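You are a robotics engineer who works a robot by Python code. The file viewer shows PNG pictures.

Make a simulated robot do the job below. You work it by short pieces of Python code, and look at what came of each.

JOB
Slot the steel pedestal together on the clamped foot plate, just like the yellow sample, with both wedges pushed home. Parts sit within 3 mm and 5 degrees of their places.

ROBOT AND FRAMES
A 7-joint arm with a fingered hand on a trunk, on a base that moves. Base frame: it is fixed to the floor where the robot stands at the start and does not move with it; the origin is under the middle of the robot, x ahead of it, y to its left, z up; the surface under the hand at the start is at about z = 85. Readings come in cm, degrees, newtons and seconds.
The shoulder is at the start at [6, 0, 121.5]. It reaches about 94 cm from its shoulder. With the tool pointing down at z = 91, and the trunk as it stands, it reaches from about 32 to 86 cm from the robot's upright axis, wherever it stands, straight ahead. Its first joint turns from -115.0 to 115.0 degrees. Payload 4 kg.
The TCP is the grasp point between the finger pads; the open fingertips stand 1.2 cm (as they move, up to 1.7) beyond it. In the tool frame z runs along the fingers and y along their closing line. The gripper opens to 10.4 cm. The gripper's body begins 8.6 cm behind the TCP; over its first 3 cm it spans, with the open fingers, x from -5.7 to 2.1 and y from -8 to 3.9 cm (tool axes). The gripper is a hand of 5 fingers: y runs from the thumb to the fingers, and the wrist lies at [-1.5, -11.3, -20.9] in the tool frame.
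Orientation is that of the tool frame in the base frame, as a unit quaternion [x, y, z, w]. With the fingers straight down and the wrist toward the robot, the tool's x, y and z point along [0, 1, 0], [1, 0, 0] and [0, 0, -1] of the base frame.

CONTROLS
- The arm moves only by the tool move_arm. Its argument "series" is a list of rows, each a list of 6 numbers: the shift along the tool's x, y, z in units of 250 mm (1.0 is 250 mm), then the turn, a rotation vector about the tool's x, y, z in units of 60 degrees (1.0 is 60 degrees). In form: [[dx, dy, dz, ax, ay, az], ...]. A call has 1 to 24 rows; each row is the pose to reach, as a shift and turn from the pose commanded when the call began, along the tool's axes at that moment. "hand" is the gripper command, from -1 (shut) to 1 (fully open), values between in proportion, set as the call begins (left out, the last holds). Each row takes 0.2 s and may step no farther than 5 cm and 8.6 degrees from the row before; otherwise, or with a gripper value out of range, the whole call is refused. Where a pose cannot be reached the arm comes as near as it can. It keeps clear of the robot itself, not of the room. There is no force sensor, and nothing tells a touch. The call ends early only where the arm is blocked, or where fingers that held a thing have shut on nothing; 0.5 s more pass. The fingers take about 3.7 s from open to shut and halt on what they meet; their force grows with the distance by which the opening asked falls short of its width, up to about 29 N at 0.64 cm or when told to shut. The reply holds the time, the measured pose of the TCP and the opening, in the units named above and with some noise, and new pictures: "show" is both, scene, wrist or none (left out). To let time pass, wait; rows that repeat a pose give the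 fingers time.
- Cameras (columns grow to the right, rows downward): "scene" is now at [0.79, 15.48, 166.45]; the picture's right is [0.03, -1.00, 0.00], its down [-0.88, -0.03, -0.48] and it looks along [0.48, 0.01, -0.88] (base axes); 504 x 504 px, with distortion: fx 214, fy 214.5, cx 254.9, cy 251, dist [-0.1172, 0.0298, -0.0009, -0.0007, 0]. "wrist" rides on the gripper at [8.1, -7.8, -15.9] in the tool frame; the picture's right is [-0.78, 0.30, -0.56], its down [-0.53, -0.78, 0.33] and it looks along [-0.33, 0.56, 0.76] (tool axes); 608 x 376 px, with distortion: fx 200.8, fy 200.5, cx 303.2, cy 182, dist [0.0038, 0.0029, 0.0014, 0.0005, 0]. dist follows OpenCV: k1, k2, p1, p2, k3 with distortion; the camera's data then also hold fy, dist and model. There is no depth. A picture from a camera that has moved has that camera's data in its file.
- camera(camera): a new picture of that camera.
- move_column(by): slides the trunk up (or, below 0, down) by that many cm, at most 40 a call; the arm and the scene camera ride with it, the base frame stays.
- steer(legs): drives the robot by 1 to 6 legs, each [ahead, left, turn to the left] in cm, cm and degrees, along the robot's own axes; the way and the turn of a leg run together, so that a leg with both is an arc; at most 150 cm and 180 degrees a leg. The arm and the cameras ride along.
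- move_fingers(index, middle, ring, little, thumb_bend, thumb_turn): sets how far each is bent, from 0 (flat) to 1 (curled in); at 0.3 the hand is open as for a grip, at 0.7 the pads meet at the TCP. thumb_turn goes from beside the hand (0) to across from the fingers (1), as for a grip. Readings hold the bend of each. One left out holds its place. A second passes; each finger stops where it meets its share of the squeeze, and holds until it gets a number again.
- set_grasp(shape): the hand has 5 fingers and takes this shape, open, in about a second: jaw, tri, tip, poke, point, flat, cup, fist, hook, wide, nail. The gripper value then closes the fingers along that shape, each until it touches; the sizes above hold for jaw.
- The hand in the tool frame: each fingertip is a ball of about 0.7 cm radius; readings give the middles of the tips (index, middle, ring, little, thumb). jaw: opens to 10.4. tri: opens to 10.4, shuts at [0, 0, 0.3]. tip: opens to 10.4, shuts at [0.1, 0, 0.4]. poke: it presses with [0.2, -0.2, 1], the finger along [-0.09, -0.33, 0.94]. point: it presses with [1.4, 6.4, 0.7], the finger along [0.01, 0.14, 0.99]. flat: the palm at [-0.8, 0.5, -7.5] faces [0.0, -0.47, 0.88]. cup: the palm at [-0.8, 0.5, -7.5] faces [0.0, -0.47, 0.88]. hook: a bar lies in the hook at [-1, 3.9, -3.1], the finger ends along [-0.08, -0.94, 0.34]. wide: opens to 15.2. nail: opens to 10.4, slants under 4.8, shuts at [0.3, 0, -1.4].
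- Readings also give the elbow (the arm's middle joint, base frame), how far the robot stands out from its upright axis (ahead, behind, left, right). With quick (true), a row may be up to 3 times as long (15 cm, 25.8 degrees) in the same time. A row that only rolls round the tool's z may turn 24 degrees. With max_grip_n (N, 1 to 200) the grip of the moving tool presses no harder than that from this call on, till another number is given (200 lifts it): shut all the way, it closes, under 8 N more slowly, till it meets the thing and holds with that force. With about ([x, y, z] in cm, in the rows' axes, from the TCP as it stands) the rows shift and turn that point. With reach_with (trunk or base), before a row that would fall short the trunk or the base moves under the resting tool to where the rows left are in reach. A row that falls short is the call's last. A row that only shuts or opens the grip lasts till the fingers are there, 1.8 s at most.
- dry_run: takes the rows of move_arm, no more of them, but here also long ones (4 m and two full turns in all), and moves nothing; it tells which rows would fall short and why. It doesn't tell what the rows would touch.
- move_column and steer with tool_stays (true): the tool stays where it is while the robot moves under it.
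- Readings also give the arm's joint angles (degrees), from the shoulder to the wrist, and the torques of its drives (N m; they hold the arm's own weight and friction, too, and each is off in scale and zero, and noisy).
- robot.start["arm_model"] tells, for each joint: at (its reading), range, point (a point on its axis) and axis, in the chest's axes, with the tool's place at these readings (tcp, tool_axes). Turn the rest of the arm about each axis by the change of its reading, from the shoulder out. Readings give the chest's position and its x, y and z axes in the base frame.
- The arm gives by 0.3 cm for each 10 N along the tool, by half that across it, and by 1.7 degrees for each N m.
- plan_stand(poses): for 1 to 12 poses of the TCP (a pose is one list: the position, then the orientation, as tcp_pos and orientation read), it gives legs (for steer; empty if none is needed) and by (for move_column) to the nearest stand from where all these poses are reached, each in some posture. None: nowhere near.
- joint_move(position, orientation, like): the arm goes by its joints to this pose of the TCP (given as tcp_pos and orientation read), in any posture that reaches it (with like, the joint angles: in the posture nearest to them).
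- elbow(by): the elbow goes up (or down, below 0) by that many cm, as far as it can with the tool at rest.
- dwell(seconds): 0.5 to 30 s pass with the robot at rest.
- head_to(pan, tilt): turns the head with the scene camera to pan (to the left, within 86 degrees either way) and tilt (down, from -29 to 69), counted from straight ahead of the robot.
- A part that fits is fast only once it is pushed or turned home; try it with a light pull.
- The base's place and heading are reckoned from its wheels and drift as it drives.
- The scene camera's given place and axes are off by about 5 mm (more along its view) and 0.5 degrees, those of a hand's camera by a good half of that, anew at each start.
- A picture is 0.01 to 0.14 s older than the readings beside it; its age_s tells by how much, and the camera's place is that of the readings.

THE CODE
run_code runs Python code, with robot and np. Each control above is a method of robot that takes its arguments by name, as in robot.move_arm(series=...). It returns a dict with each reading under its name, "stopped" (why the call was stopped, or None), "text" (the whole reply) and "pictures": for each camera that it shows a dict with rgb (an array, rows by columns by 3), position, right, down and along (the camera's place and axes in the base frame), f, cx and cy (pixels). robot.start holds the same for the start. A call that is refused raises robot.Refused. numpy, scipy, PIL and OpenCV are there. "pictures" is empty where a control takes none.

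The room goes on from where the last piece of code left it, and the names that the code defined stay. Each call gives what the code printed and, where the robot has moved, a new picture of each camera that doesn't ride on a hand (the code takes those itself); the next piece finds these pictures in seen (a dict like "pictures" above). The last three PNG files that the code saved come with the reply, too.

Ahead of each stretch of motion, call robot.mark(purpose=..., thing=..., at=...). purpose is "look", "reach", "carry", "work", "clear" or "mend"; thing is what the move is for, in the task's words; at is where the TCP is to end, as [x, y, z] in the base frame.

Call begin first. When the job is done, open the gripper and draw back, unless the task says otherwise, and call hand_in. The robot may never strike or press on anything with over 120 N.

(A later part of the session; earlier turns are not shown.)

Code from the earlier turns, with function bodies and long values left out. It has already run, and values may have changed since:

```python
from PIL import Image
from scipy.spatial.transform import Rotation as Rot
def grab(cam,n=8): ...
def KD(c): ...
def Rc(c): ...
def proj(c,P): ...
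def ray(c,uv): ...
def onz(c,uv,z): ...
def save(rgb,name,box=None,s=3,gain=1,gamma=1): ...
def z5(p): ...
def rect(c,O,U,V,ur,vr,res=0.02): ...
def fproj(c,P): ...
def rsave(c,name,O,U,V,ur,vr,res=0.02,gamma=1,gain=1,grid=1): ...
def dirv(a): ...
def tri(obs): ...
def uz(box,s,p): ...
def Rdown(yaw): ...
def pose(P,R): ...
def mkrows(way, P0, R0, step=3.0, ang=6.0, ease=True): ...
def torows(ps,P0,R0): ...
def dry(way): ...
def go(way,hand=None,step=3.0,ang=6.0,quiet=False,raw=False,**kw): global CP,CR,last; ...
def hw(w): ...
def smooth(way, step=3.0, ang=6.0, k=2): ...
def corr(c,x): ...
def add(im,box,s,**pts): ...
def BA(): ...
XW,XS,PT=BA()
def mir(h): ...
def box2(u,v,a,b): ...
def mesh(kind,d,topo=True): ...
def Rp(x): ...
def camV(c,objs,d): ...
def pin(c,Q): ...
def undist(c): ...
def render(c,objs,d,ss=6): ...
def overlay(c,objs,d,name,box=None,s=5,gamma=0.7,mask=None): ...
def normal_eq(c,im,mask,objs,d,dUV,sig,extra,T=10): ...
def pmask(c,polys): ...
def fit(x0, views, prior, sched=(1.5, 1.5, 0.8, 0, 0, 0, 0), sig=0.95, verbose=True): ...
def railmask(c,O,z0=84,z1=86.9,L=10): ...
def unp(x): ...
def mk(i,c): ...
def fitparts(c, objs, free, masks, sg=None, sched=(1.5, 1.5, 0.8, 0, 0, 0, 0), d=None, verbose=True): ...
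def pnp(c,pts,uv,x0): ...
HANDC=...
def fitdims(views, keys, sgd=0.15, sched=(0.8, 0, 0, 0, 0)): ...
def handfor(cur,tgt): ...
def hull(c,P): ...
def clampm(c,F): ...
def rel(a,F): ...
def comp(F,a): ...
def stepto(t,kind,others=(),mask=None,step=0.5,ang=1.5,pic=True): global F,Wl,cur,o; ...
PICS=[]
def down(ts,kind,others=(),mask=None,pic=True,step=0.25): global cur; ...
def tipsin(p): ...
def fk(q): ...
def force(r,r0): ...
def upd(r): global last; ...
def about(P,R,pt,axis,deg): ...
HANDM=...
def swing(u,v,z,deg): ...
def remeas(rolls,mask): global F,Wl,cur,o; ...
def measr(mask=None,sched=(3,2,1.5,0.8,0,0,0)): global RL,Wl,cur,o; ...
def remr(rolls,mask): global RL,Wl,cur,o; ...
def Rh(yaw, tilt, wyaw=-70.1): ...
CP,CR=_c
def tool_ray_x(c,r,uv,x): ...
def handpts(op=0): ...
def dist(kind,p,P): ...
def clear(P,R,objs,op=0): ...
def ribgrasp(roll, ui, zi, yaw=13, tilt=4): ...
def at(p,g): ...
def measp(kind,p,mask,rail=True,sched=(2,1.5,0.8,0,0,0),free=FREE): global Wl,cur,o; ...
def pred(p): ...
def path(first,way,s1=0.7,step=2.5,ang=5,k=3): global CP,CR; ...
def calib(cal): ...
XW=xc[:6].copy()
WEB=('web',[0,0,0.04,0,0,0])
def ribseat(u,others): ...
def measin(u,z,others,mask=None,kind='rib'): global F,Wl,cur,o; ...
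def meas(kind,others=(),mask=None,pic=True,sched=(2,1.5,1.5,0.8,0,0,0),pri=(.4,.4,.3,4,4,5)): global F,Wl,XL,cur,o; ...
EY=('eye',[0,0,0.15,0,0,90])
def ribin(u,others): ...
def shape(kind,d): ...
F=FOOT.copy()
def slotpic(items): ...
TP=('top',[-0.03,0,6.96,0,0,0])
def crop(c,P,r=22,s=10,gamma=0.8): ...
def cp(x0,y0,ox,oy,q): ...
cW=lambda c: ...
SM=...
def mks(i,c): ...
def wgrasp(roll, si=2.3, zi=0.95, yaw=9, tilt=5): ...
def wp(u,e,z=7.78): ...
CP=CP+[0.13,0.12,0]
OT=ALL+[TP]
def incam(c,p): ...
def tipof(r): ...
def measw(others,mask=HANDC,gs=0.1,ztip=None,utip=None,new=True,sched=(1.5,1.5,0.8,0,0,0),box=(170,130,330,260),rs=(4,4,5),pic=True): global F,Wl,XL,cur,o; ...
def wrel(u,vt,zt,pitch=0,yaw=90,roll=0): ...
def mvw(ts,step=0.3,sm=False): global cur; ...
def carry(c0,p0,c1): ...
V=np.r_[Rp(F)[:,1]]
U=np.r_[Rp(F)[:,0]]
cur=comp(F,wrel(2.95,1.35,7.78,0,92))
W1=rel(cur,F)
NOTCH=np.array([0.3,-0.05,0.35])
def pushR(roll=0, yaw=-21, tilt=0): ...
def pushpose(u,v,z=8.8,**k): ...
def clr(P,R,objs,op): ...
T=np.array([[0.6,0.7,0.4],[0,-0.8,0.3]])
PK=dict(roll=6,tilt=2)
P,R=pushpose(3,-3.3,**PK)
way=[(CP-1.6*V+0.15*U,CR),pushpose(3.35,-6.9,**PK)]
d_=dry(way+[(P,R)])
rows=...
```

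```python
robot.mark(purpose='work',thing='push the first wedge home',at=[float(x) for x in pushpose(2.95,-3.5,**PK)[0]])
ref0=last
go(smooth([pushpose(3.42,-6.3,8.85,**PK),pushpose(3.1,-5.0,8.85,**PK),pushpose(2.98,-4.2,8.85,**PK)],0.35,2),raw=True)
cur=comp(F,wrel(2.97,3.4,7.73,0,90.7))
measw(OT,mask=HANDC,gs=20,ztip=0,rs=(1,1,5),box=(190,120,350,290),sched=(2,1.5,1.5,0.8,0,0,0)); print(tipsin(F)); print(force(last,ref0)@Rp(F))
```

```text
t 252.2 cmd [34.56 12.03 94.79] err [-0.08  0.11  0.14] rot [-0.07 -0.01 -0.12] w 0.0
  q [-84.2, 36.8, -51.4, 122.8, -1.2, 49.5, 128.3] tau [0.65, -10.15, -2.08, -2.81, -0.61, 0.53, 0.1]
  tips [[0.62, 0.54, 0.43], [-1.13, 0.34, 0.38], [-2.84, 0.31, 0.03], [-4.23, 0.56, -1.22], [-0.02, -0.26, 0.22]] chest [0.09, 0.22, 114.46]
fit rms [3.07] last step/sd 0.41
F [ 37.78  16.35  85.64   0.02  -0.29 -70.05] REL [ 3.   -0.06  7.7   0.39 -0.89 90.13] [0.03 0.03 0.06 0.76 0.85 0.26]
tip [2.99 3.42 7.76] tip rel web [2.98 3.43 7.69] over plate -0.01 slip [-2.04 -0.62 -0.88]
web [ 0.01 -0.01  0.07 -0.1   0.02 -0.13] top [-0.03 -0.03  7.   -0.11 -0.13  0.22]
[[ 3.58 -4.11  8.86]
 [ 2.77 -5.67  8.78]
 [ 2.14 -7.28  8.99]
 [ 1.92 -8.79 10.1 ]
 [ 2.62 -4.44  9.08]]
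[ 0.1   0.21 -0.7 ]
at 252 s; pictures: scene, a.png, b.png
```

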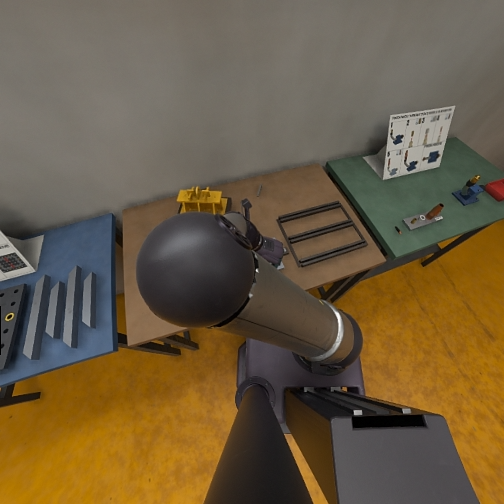

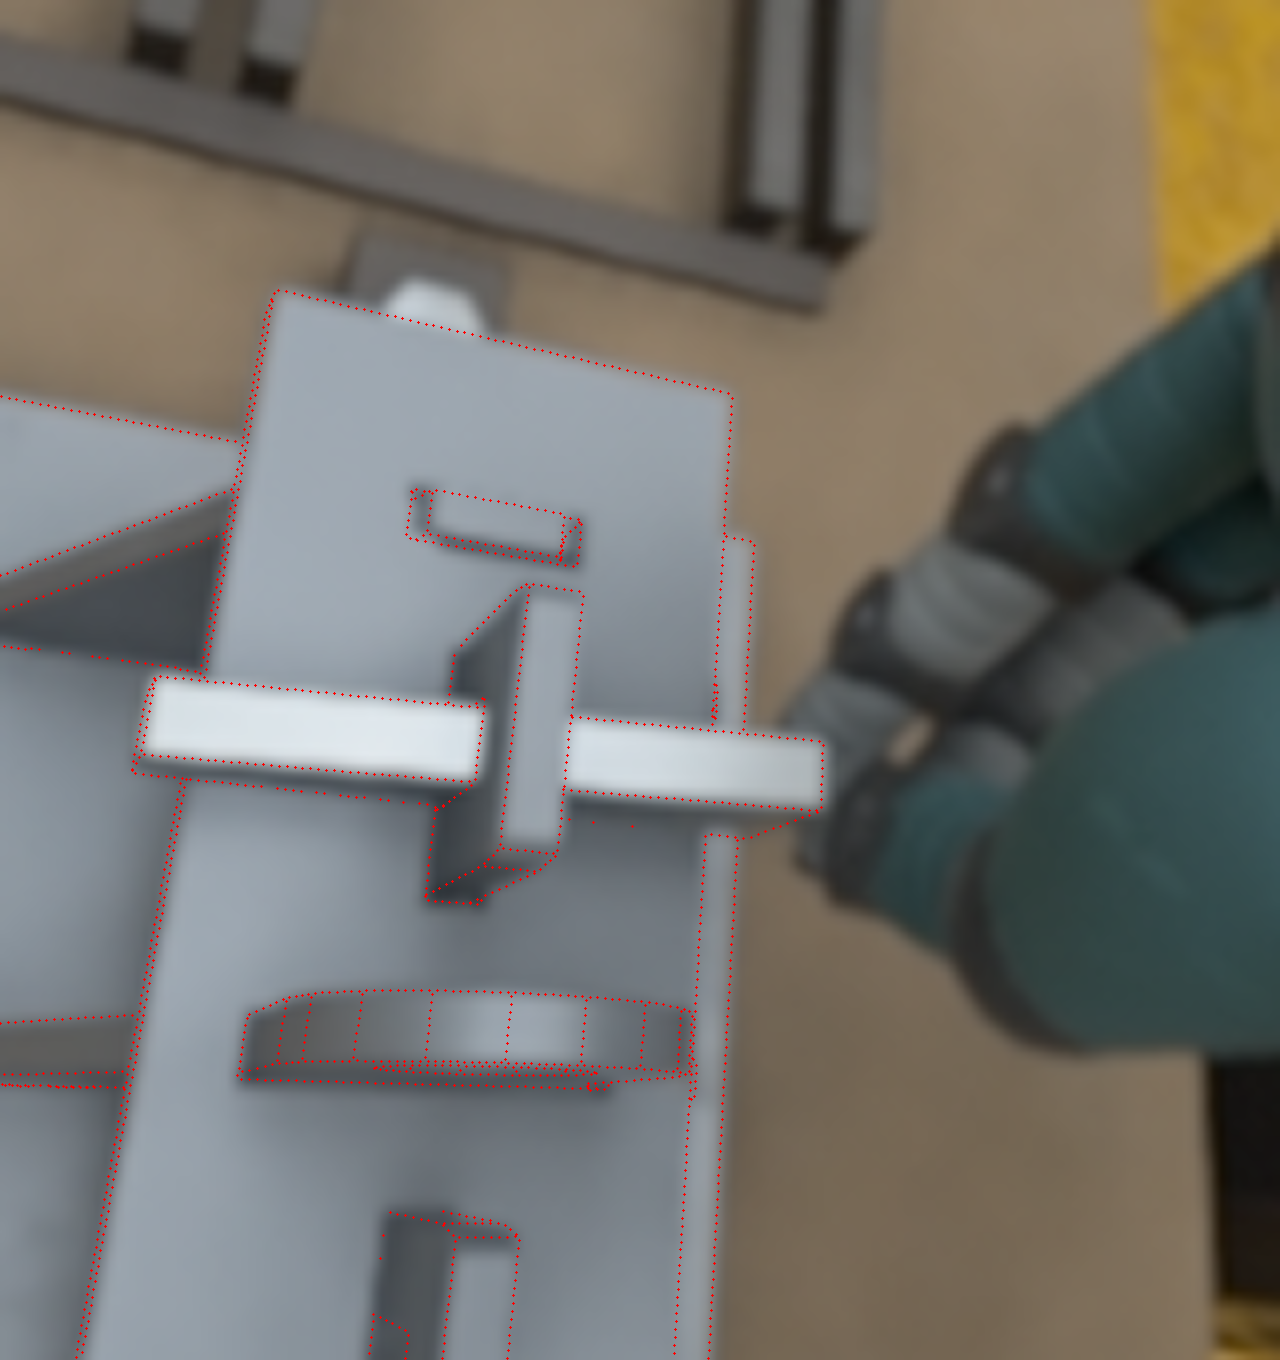

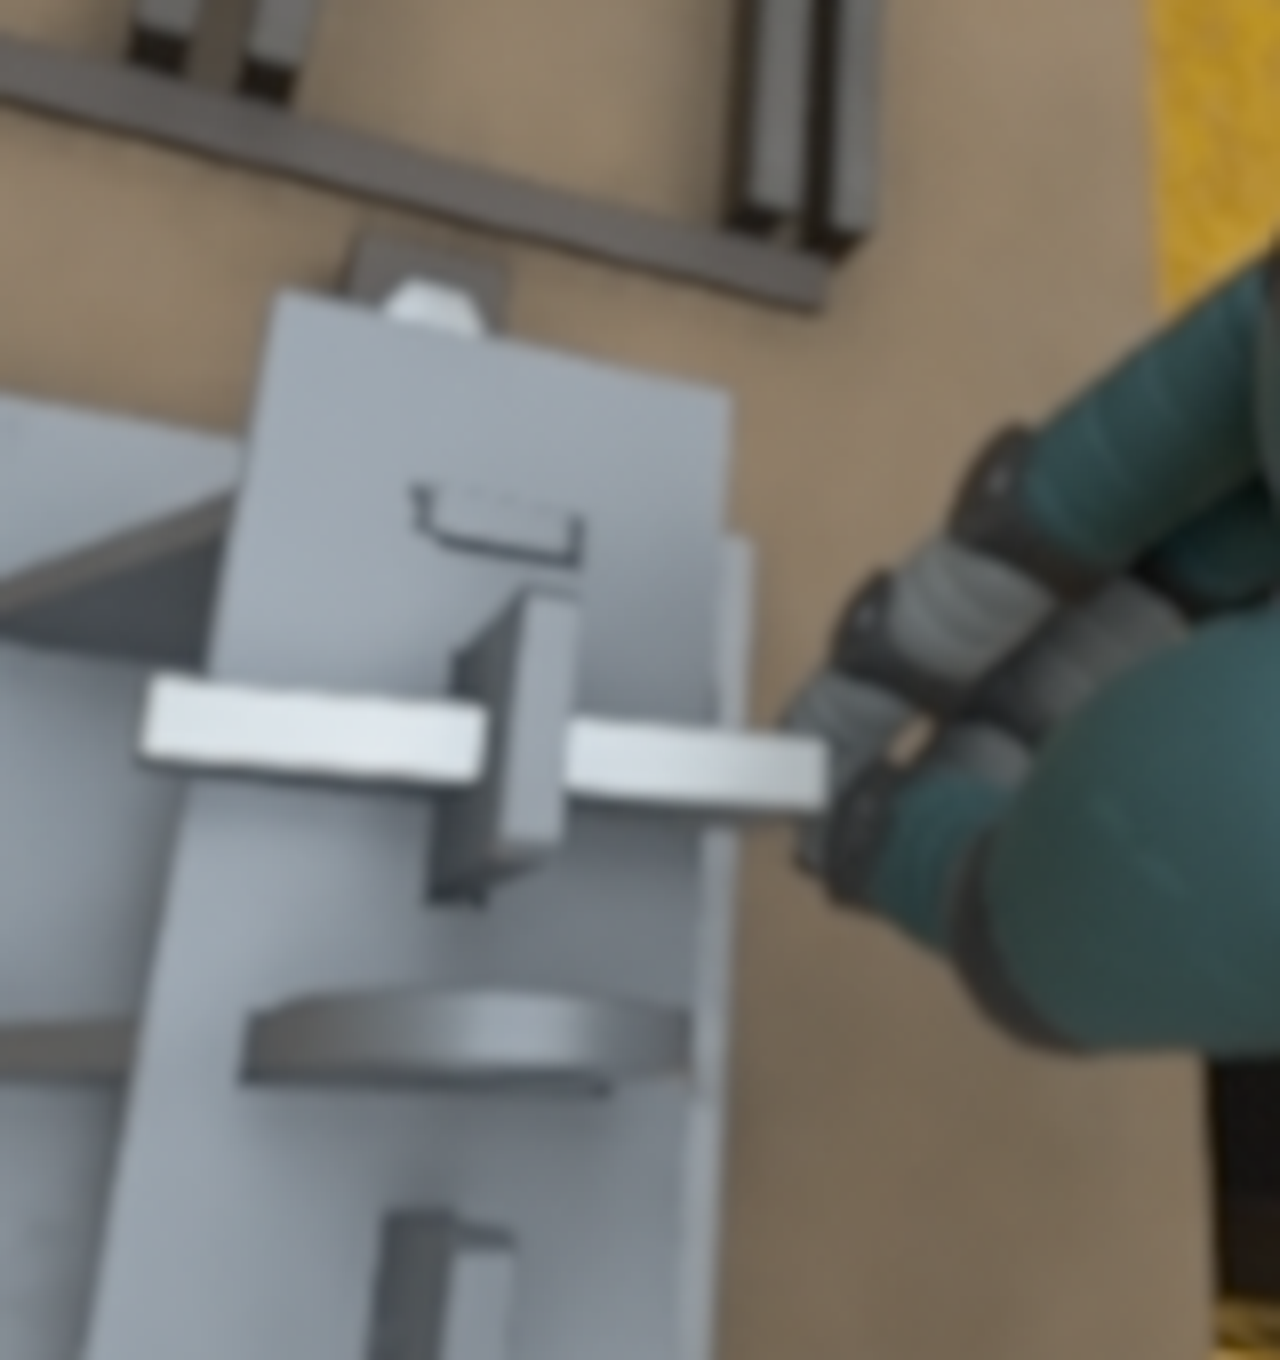

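```python
ref=last
go([pushpose(2.98,-3.6,8.85,**PK)],step=0.2)
cur=comp(F,wrel(3,3.8,7.73,0,90))
measw(OT,mask=HANDC,gs=20,ztip=0,rs=(1,1,5),box=(190,120,350,290),sched=(2,1.5,1.5,0.8,0,0,0)); print(tipsin(F)); print(force(last,ref)@Rp(F))
```

```text
t 253.2 cmd [35.07 12.29 94.82] err [-0.05  0.02  0.11] rot [-0.18 -0.12 -0.1 ] w 0.0
  q [-83.5, 37.2, -51.2, 121.8, -1.1, 50.0, 127.9] tau [0.53, -10.71, -2.82, -3.41, -0.67, 0.51, 0.09]
  tips [[0.62, 0.54, 0.43], [-1.13, 0.34, 0.38], [-2.84, 0.31, 0.03], [-4.23, 0.56, -1.22], [-0.02, -0.26, 0.22]] chest [0.09, 0.22, 114.46]
fit rms [3.33] last step/sd 0.17
F [ 37.87  16.2   85.58   0.09  -0.33 -70.09] REL [ 2.96  0.48  7.73  0.8  -1.11 88.81] [0.03 0.03 0.06 0.81 0.83 0.27]
tip [3.03 3.96 7.8 ] tip rel web [3.01 3.97 7.76] over plate -0.02 slip [-2.04 -0.6  -0.87]
web [ 0.01 -0.02  0.05 -0.14  0.02 -0.1 ] top [-0.06 -0.02  7.04  0.05 -0.14  0.22]
[[ 3.45 -3.56  8.92]
 [ 2.64 -5.12  8.84]
 [ 2.01 -6.74  9.05]
 [ 1.79 -8.25 10.16]
 [ 2.48 -3.89  9.14]]
[ 0.49 -0.33 -2.58]
at 253 s; pictures: scene, a.png, b.png
```

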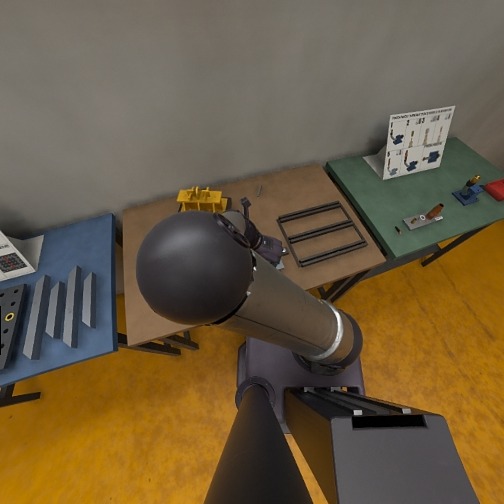

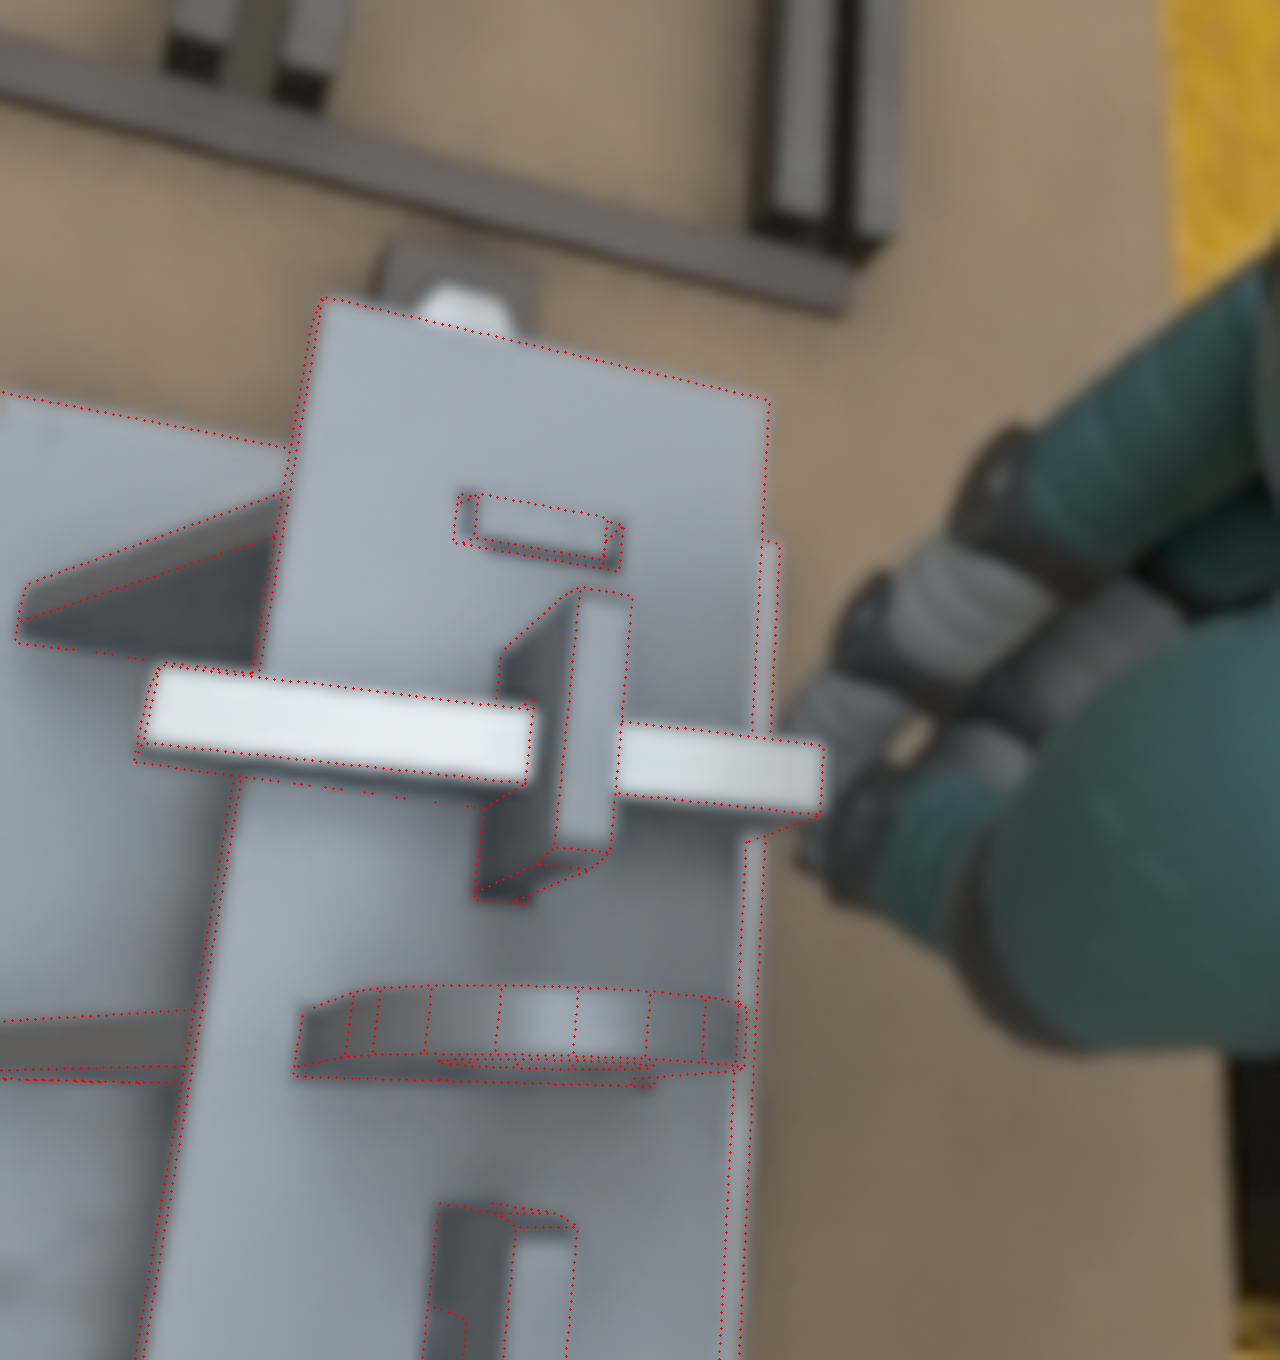

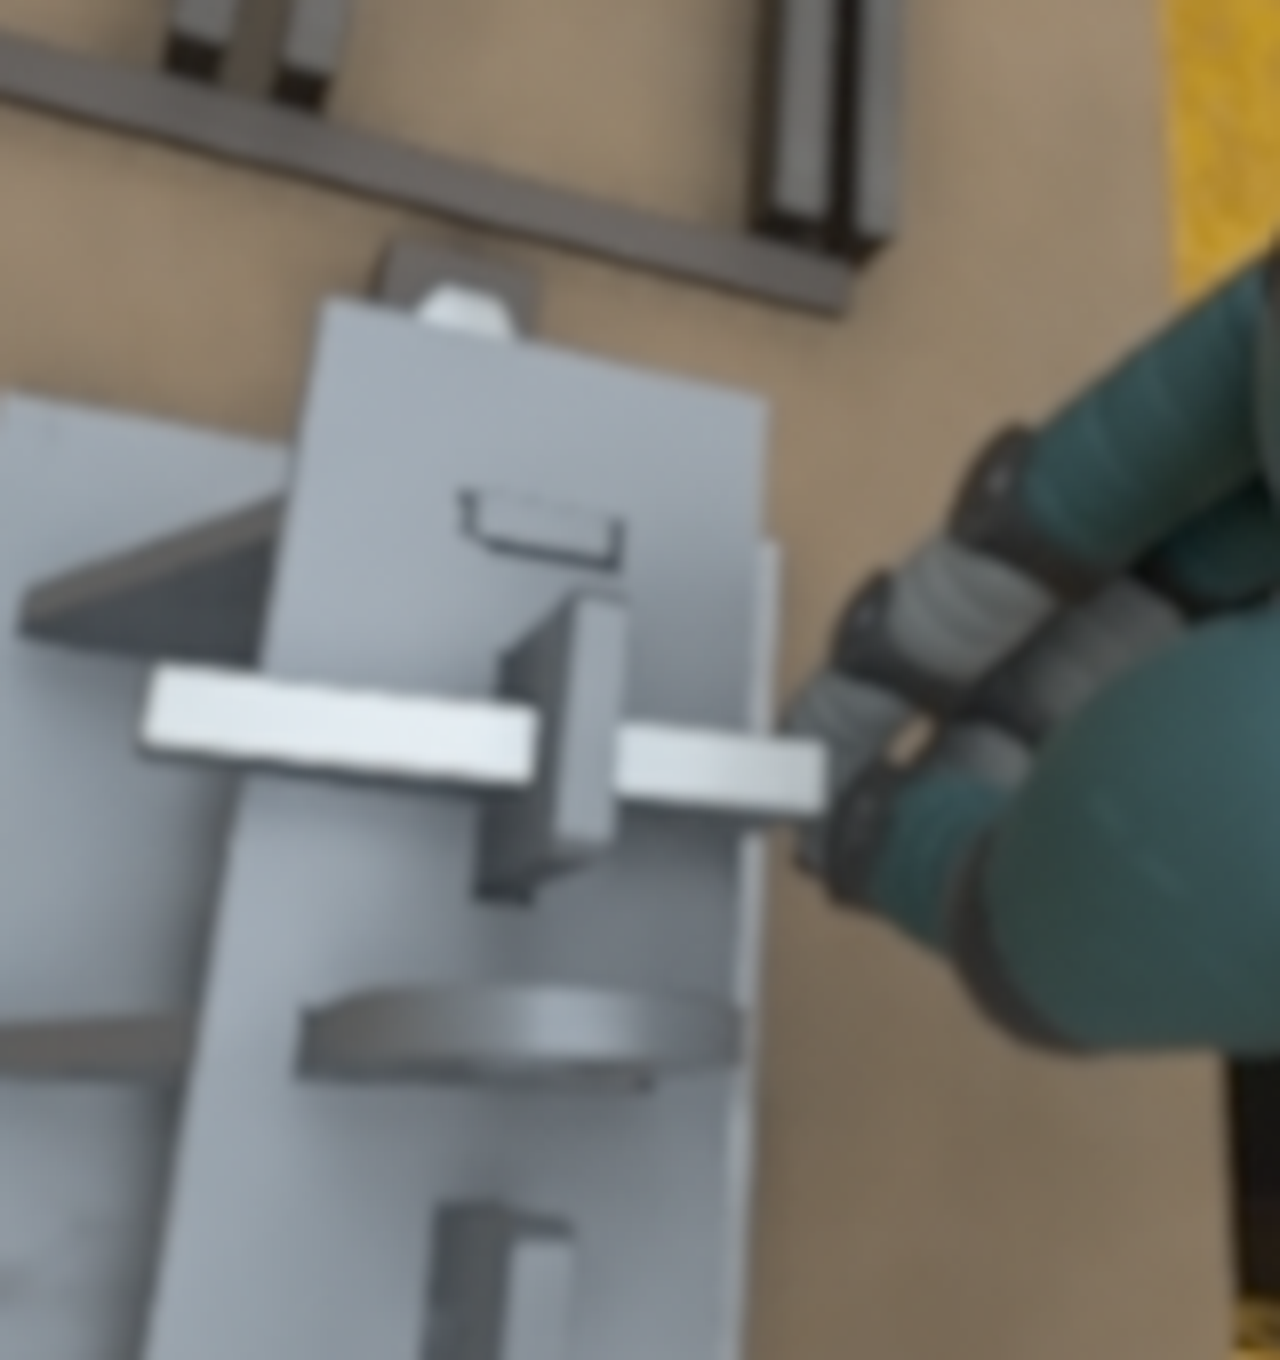

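```python
def chk(box=(190,120,350,290),others=None,pic=True,mask=HANDC):
    measw(others or OT,mask=mask,gs=20,ztip=0,rs=(1,1,5),box=box,sched=(2,1.5,1.5,0.8,0,0,0),pic=pic); print('F(u,v,z)',force(last,ref)@Rp(F))
go([pushpose(3.05,-3.25,8.85,**PK)],step=0.15)
cur=comp(F,wrel(3,4.1,7.73,0,90)); chk()
```

```text
t 254.3 cmd [35.49 12.2  94.76] err [-0.12  0.13  0.12] rot [-0.18 -0.12 -0.06] w 0.0
  q [-82.7, 37.6, -51.0, 121.3, -1.0, 49.7, 127.4] tau [0.54, -10.45, -2.62, -3.36, -0.7, 0.05, 0.16]
  tips [[0.62, 0.54, 0.43], [-1.16, 0.38, 0.38], [-2.84, 0.31, 0.03], [-4.23, 0.56, -1.22], [-0.12, -0.21, 0.22]] chest [0.07, 0.22, 114.46]
fit rms [3.35] last step/sd 0.38
F [ 37.76  16.22  85.7   -0.01  -0.36 -69.97] REL [ 2.99  0.66  7.7   0.38 -0.71 89.85] [0.03 0.04 0.07 0.78 0.95 0.28]
tip [2.99 4.14 7.74] tip rel web [2.99 4.1  7.75] over plate 0.00 slip [-1.89 -0.44 -0.95]
web [ 0.    0.    0.02 -0.31  0.01 -0.05] top [-0.04  0.01  6.99 -0.19 -0.12  0.28]
F(u,v,z) [-0.36 -1.98  0.41]
at 254 s; pictures: scene, a.png, b.png
```

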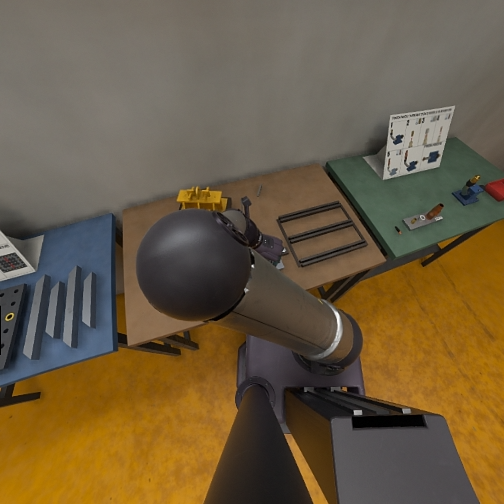

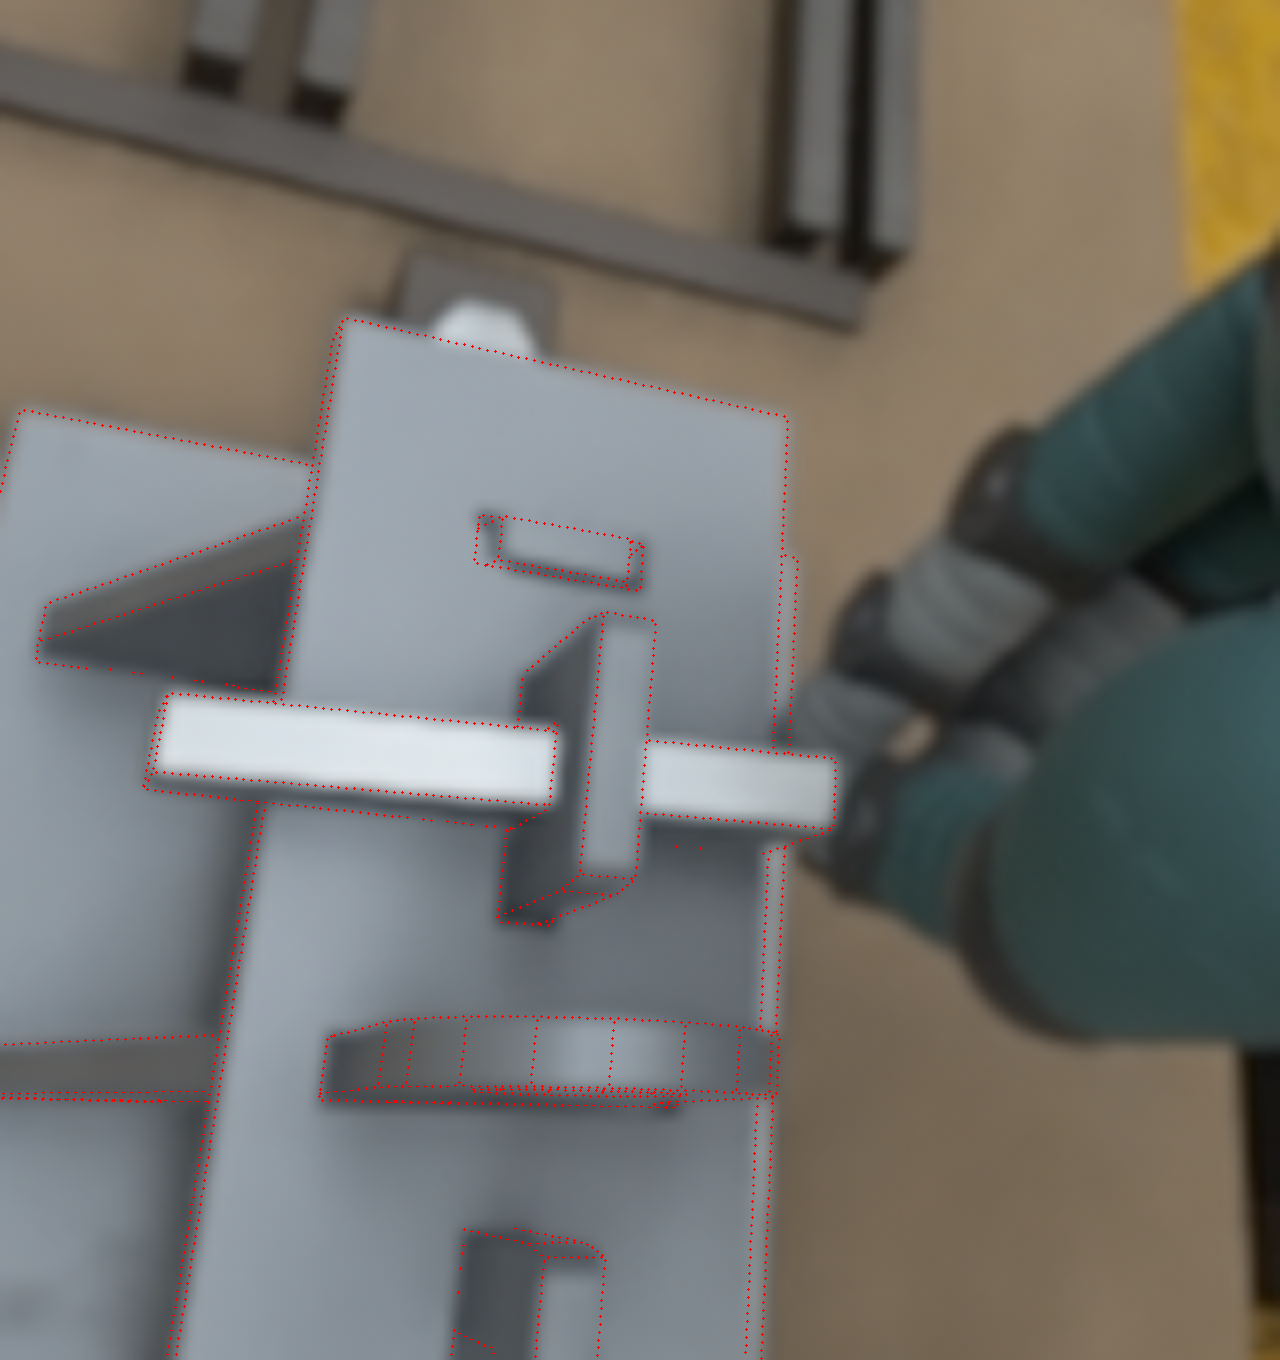

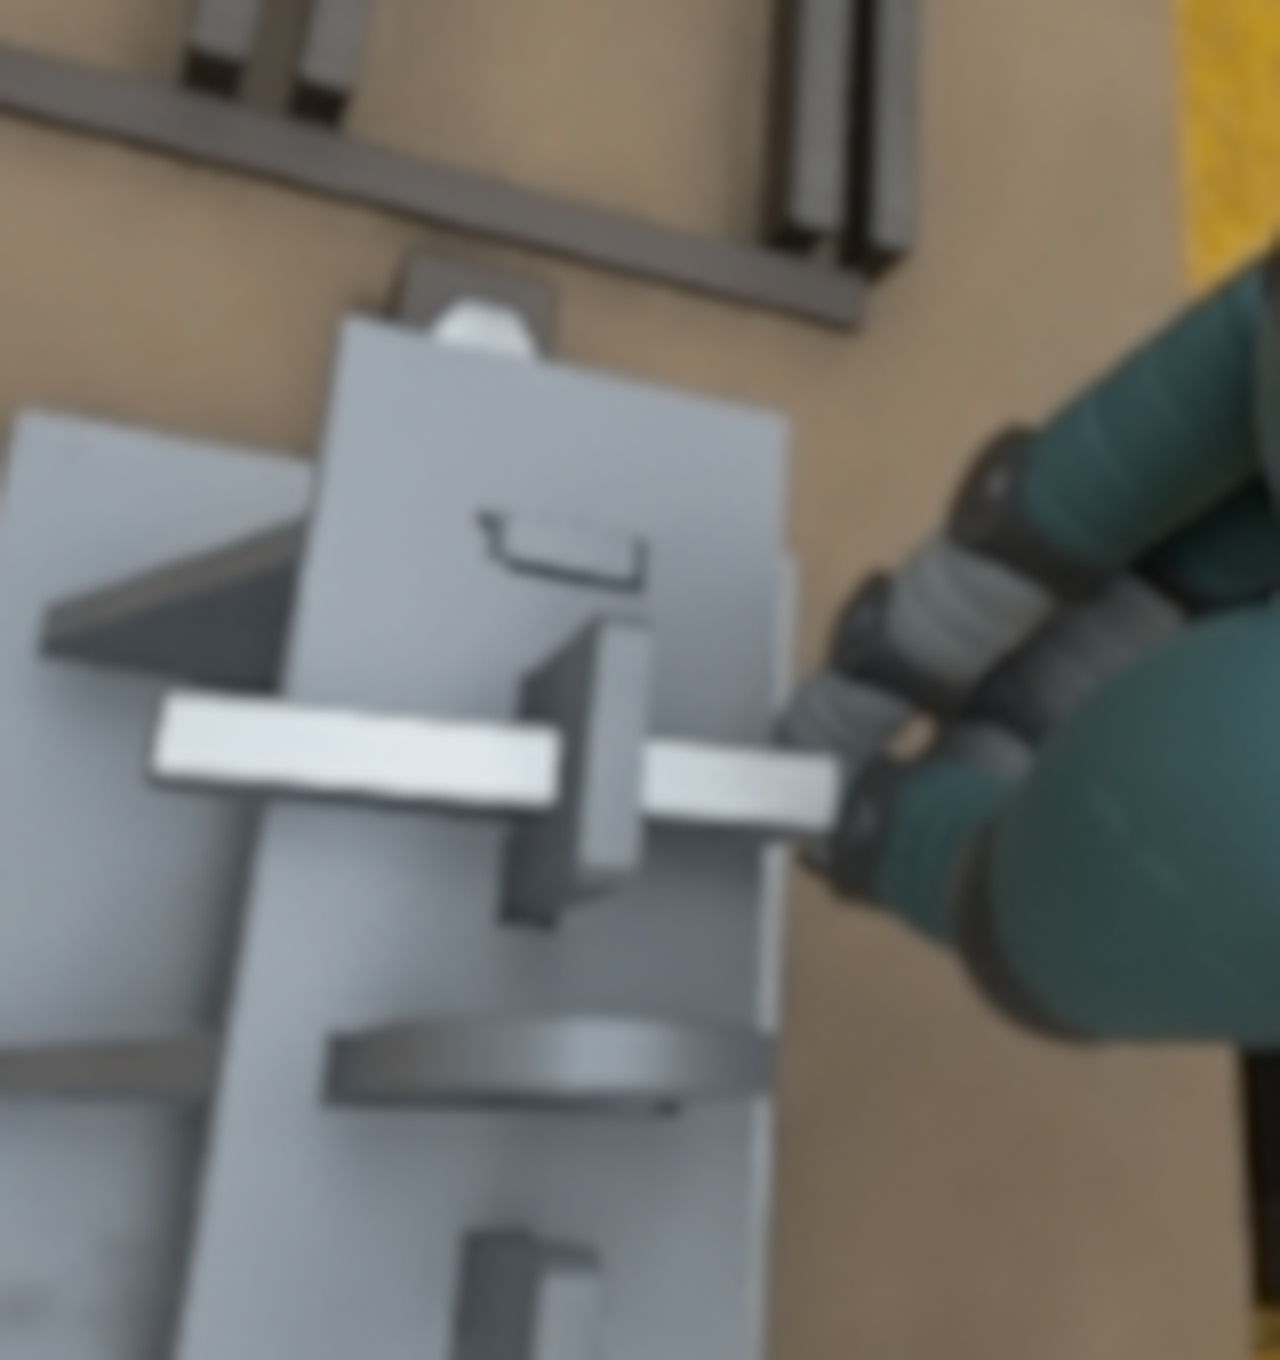

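```python
go([pushpose(3.0,-2.9,8.85,**PK)],step=0.13)
chk()
```

```text
t 255.2 cmd [35.72 12.4  94.89] err [-0.09 -0.15  0.07] rot [-0.18 -0.12 -0.18] w 0.0
  q [-82.6, 37.8, -51.0, 120.9, -0.9, 50.0, 127.3] tau [0.68, -10.8, -2.89, -5.06, -0.73, -0.03, 0.17]
  tips [[0.6, 0.71, 0.43], [-1.16, 0.38, 0.38], [-2.79, -0.1, 0.01], [-4.19, 0.29, -1.24], [-0.14, -0.02, 0.19]] chest [0.06, 0.21, 114.46]
fit rms [3.23] last step/sd 0.23
F [ 37.79  16.34  85.7   -0.11  -0.35 -70.07] REL [ 3.    0.67  7.64  0.97 -1.34 89.94] [0.03 0.03 0.07 0.83 0.96 0.3 ]
tip [3.   4.15 7.72] tip rel web [2.99 4.11 7.75] over plate 0.00 slip [-1.8  -0.46 -0.73]
web [ 0.    0.01 -0.01 -0.33  0.   -0.07] top [-0.02  0.    6.96 -0.16 -0.07  0.31]
F(u,v,z) [ 0.85 -2.85 -3.19]
at 255 s; pictures: scene, a.png, b.png
```

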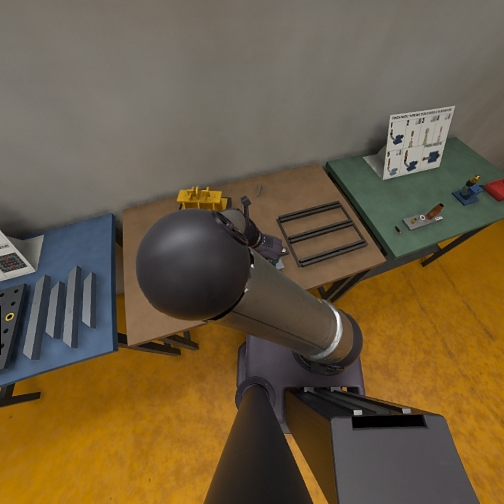

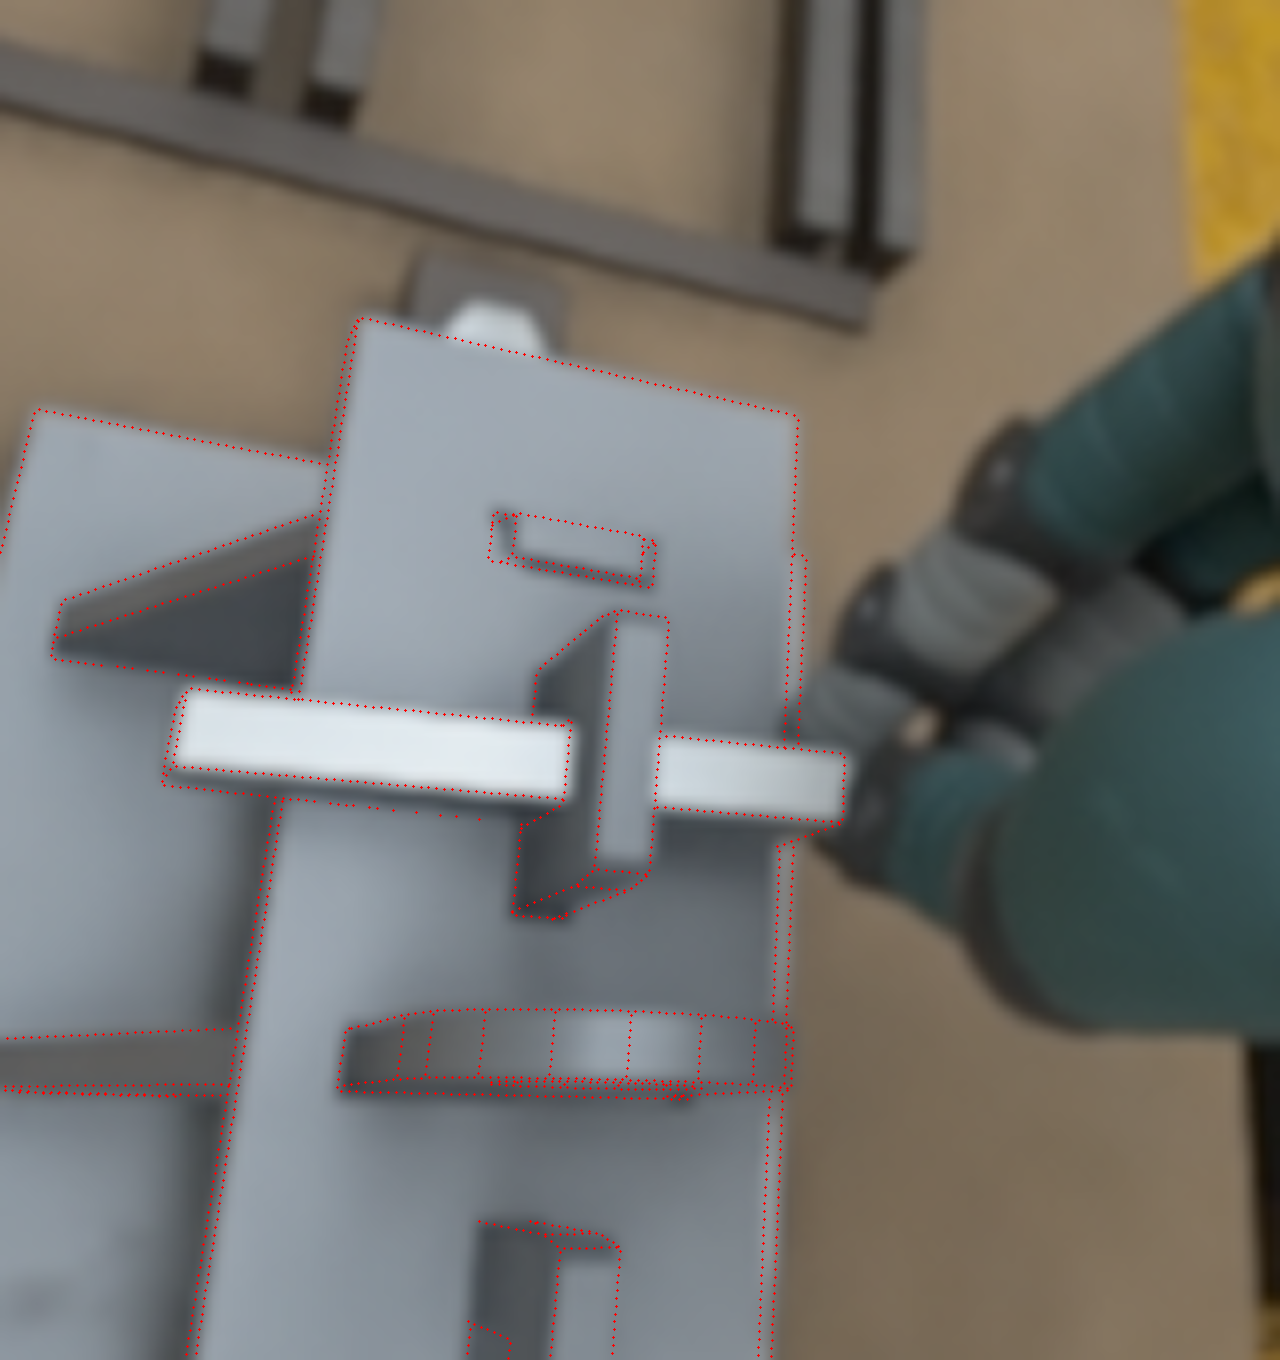

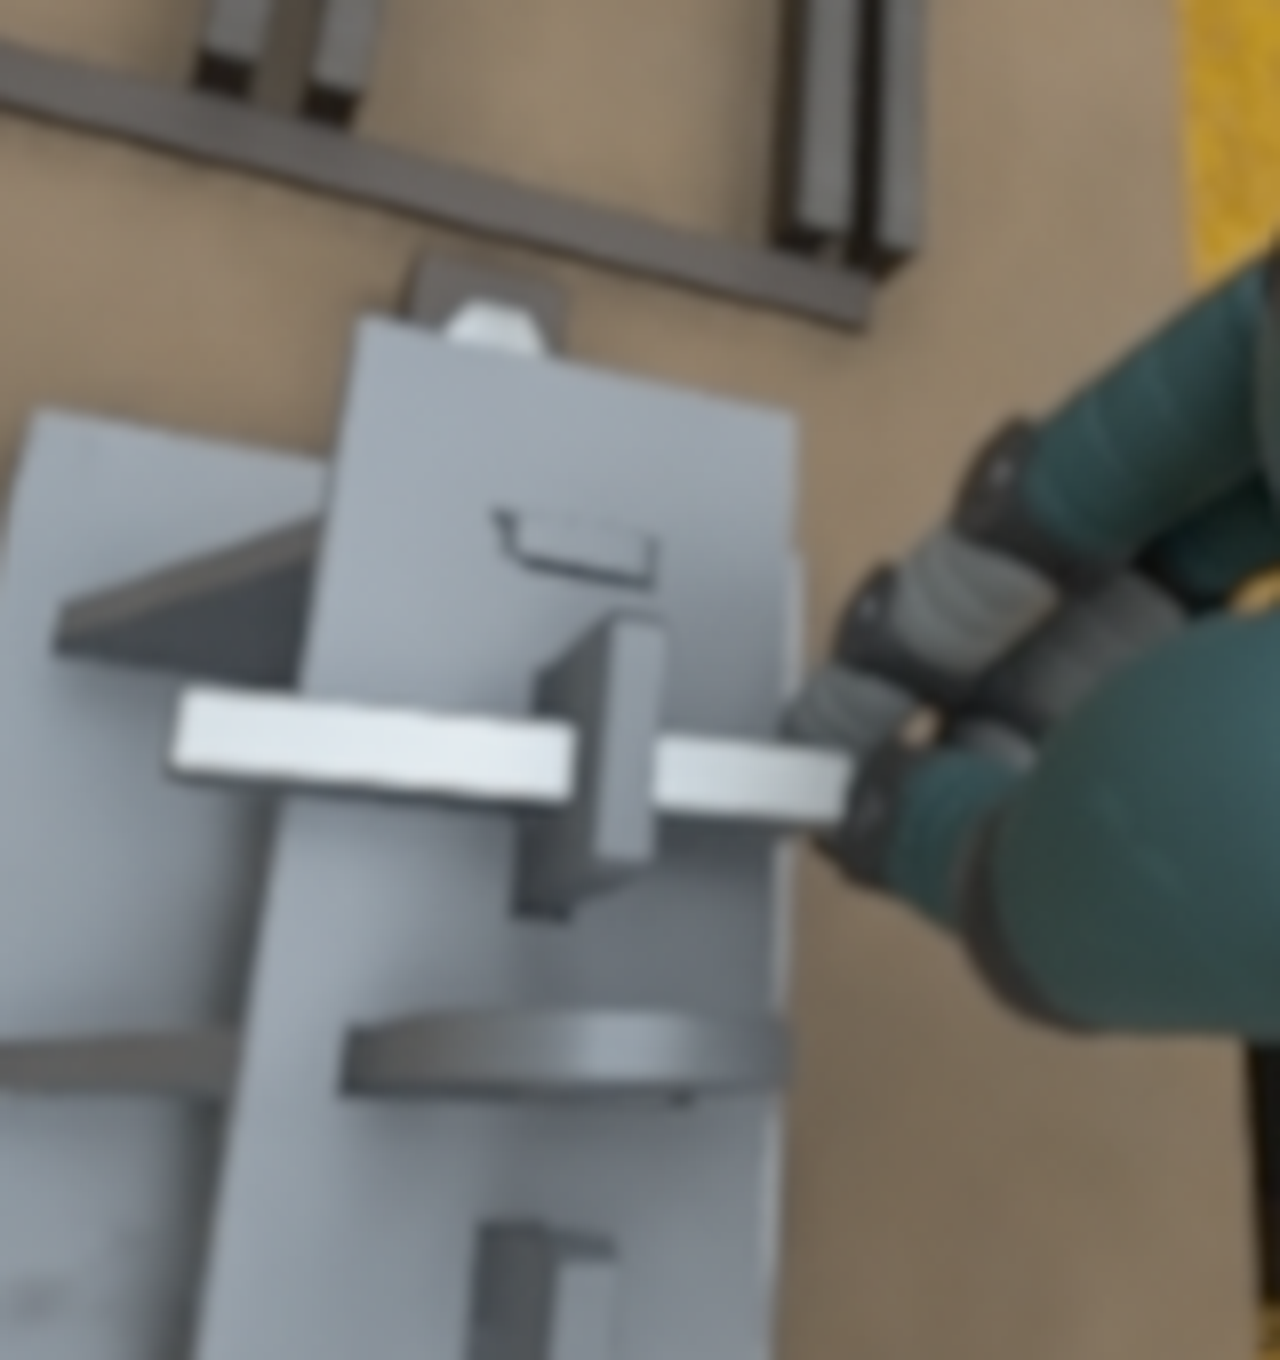

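```python
W1=rel(cur,F)
cands={('PICS',i):p for i,p in enumerate(PICS)}
for k,v in list(globals().items()):
    if isinstance(v,dict) and 'rgb' in v and not any(v is p for p in PICS): cands[k]=v
res=[]
for k,p in cands.items():
    im=np.asarray(p['rgb'],float); cc=corr(p,XW if im.shape[0]<400 else XS); Pn=np.array([59.3,39.2,98.5])
    if (Pn-cc['position'])@cc['along']<3: continue
    uv=fproj(cc,Pn)[0]
    if 5<uv[0]<im.shape[1]-5 and 5<uv[1]<im.shape[0]-5: res.append((round(float((Pn-cc['position'])@cc['along']),1),k,np.round(uv).tolist(),np.round(cc['position']).tolist()))
res.sort(key=lambda r:r[0])
for r in res[:45]: print(r)
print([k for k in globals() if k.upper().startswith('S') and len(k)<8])
```

```text
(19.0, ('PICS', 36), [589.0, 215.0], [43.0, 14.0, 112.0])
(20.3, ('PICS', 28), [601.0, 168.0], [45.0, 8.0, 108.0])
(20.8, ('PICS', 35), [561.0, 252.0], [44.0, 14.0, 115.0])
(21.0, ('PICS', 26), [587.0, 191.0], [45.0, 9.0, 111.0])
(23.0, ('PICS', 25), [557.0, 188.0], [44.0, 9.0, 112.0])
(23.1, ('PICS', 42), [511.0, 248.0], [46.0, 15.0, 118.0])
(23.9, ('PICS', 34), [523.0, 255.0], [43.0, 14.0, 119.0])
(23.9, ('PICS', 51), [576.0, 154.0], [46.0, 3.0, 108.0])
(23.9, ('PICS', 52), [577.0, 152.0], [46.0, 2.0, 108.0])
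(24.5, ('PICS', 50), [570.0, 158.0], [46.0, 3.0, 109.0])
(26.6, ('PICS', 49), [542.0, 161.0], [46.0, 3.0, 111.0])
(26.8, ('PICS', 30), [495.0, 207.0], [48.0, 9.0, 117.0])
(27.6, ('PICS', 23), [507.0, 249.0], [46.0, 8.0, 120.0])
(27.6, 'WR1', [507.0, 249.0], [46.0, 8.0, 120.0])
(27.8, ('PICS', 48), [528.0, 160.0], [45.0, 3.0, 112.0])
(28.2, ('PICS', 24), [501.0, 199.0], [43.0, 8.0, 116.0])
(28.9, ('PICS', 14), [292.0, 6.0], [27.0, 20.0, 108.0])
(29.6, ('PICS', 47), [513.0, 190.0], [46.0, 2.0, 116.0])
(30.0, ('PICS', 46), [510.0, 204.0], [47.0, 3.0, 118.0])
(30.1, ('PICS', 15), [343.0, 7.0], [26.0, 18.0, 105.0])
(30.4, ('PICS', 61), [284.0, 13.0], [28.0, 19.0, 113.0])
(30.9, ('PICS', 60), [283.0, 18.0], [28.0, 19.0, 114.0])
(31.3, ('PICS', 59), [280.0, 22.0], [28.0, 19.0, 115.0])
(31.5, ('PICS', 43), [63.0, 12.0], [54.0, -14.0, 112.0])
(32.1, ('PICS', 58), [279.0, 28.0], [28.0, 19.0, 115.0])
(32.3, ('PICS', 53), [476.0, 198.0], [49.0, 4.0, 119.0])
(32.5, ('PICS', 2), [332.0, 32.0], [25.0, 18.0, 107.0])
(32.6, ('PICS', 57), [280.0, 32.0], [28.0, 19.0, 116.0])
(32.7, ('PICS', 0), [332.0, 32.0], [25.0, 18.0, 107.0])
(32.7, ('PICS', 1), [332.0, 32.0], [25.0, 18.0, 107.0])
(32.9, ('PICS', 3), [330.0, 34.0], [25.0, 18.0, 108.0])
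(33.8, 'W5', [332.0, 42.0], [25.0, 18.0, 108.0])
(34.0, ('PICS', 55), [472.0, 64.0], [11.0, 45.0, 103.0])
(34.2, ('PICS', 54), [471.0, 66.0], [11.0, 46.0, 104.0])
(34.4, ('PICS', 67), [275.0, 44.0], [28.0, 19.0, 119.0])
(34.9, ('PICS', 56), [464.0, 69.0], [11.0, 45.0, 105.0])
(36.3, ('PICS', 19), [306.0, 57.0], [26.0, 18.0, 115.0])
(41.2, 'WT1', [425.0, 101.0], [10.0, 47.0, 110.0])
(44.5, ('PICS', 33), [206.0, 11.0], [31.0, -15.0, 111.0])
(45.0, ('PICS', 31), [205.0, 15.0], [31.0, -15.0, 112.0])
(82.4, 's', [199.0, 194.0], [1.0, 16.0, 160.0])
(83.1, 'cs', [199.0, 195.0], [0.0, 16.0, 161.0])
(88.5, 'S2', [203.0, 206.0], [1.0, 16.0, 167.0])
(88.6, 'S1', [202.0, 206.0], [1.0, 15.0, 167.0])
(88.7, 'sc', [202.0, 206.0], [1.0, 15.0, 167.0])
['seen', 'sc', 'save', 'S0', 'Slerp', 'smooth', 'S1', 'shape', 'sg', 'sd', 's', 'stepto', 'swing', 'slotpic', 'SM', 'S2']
at 255 s; pictures: none, as the robot has not moved
```

```python
print(SM)
ims=[crop(PICS[i],[59.3,39.2,96],r=70,s=4) for i in [35,26,42,30,23,58]]
Image.fromarray(np.vstack([np.hstack(ims[:3]),np.hstack(ims[3:])])).save('a.png')
```

```text
[ 59.66  39.41  89.73   0.76  -0.2  -92.8 ]
468 192
489 134
423 187
410 147
421 186
204 -27
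at 255 s; pictures: a.png
```

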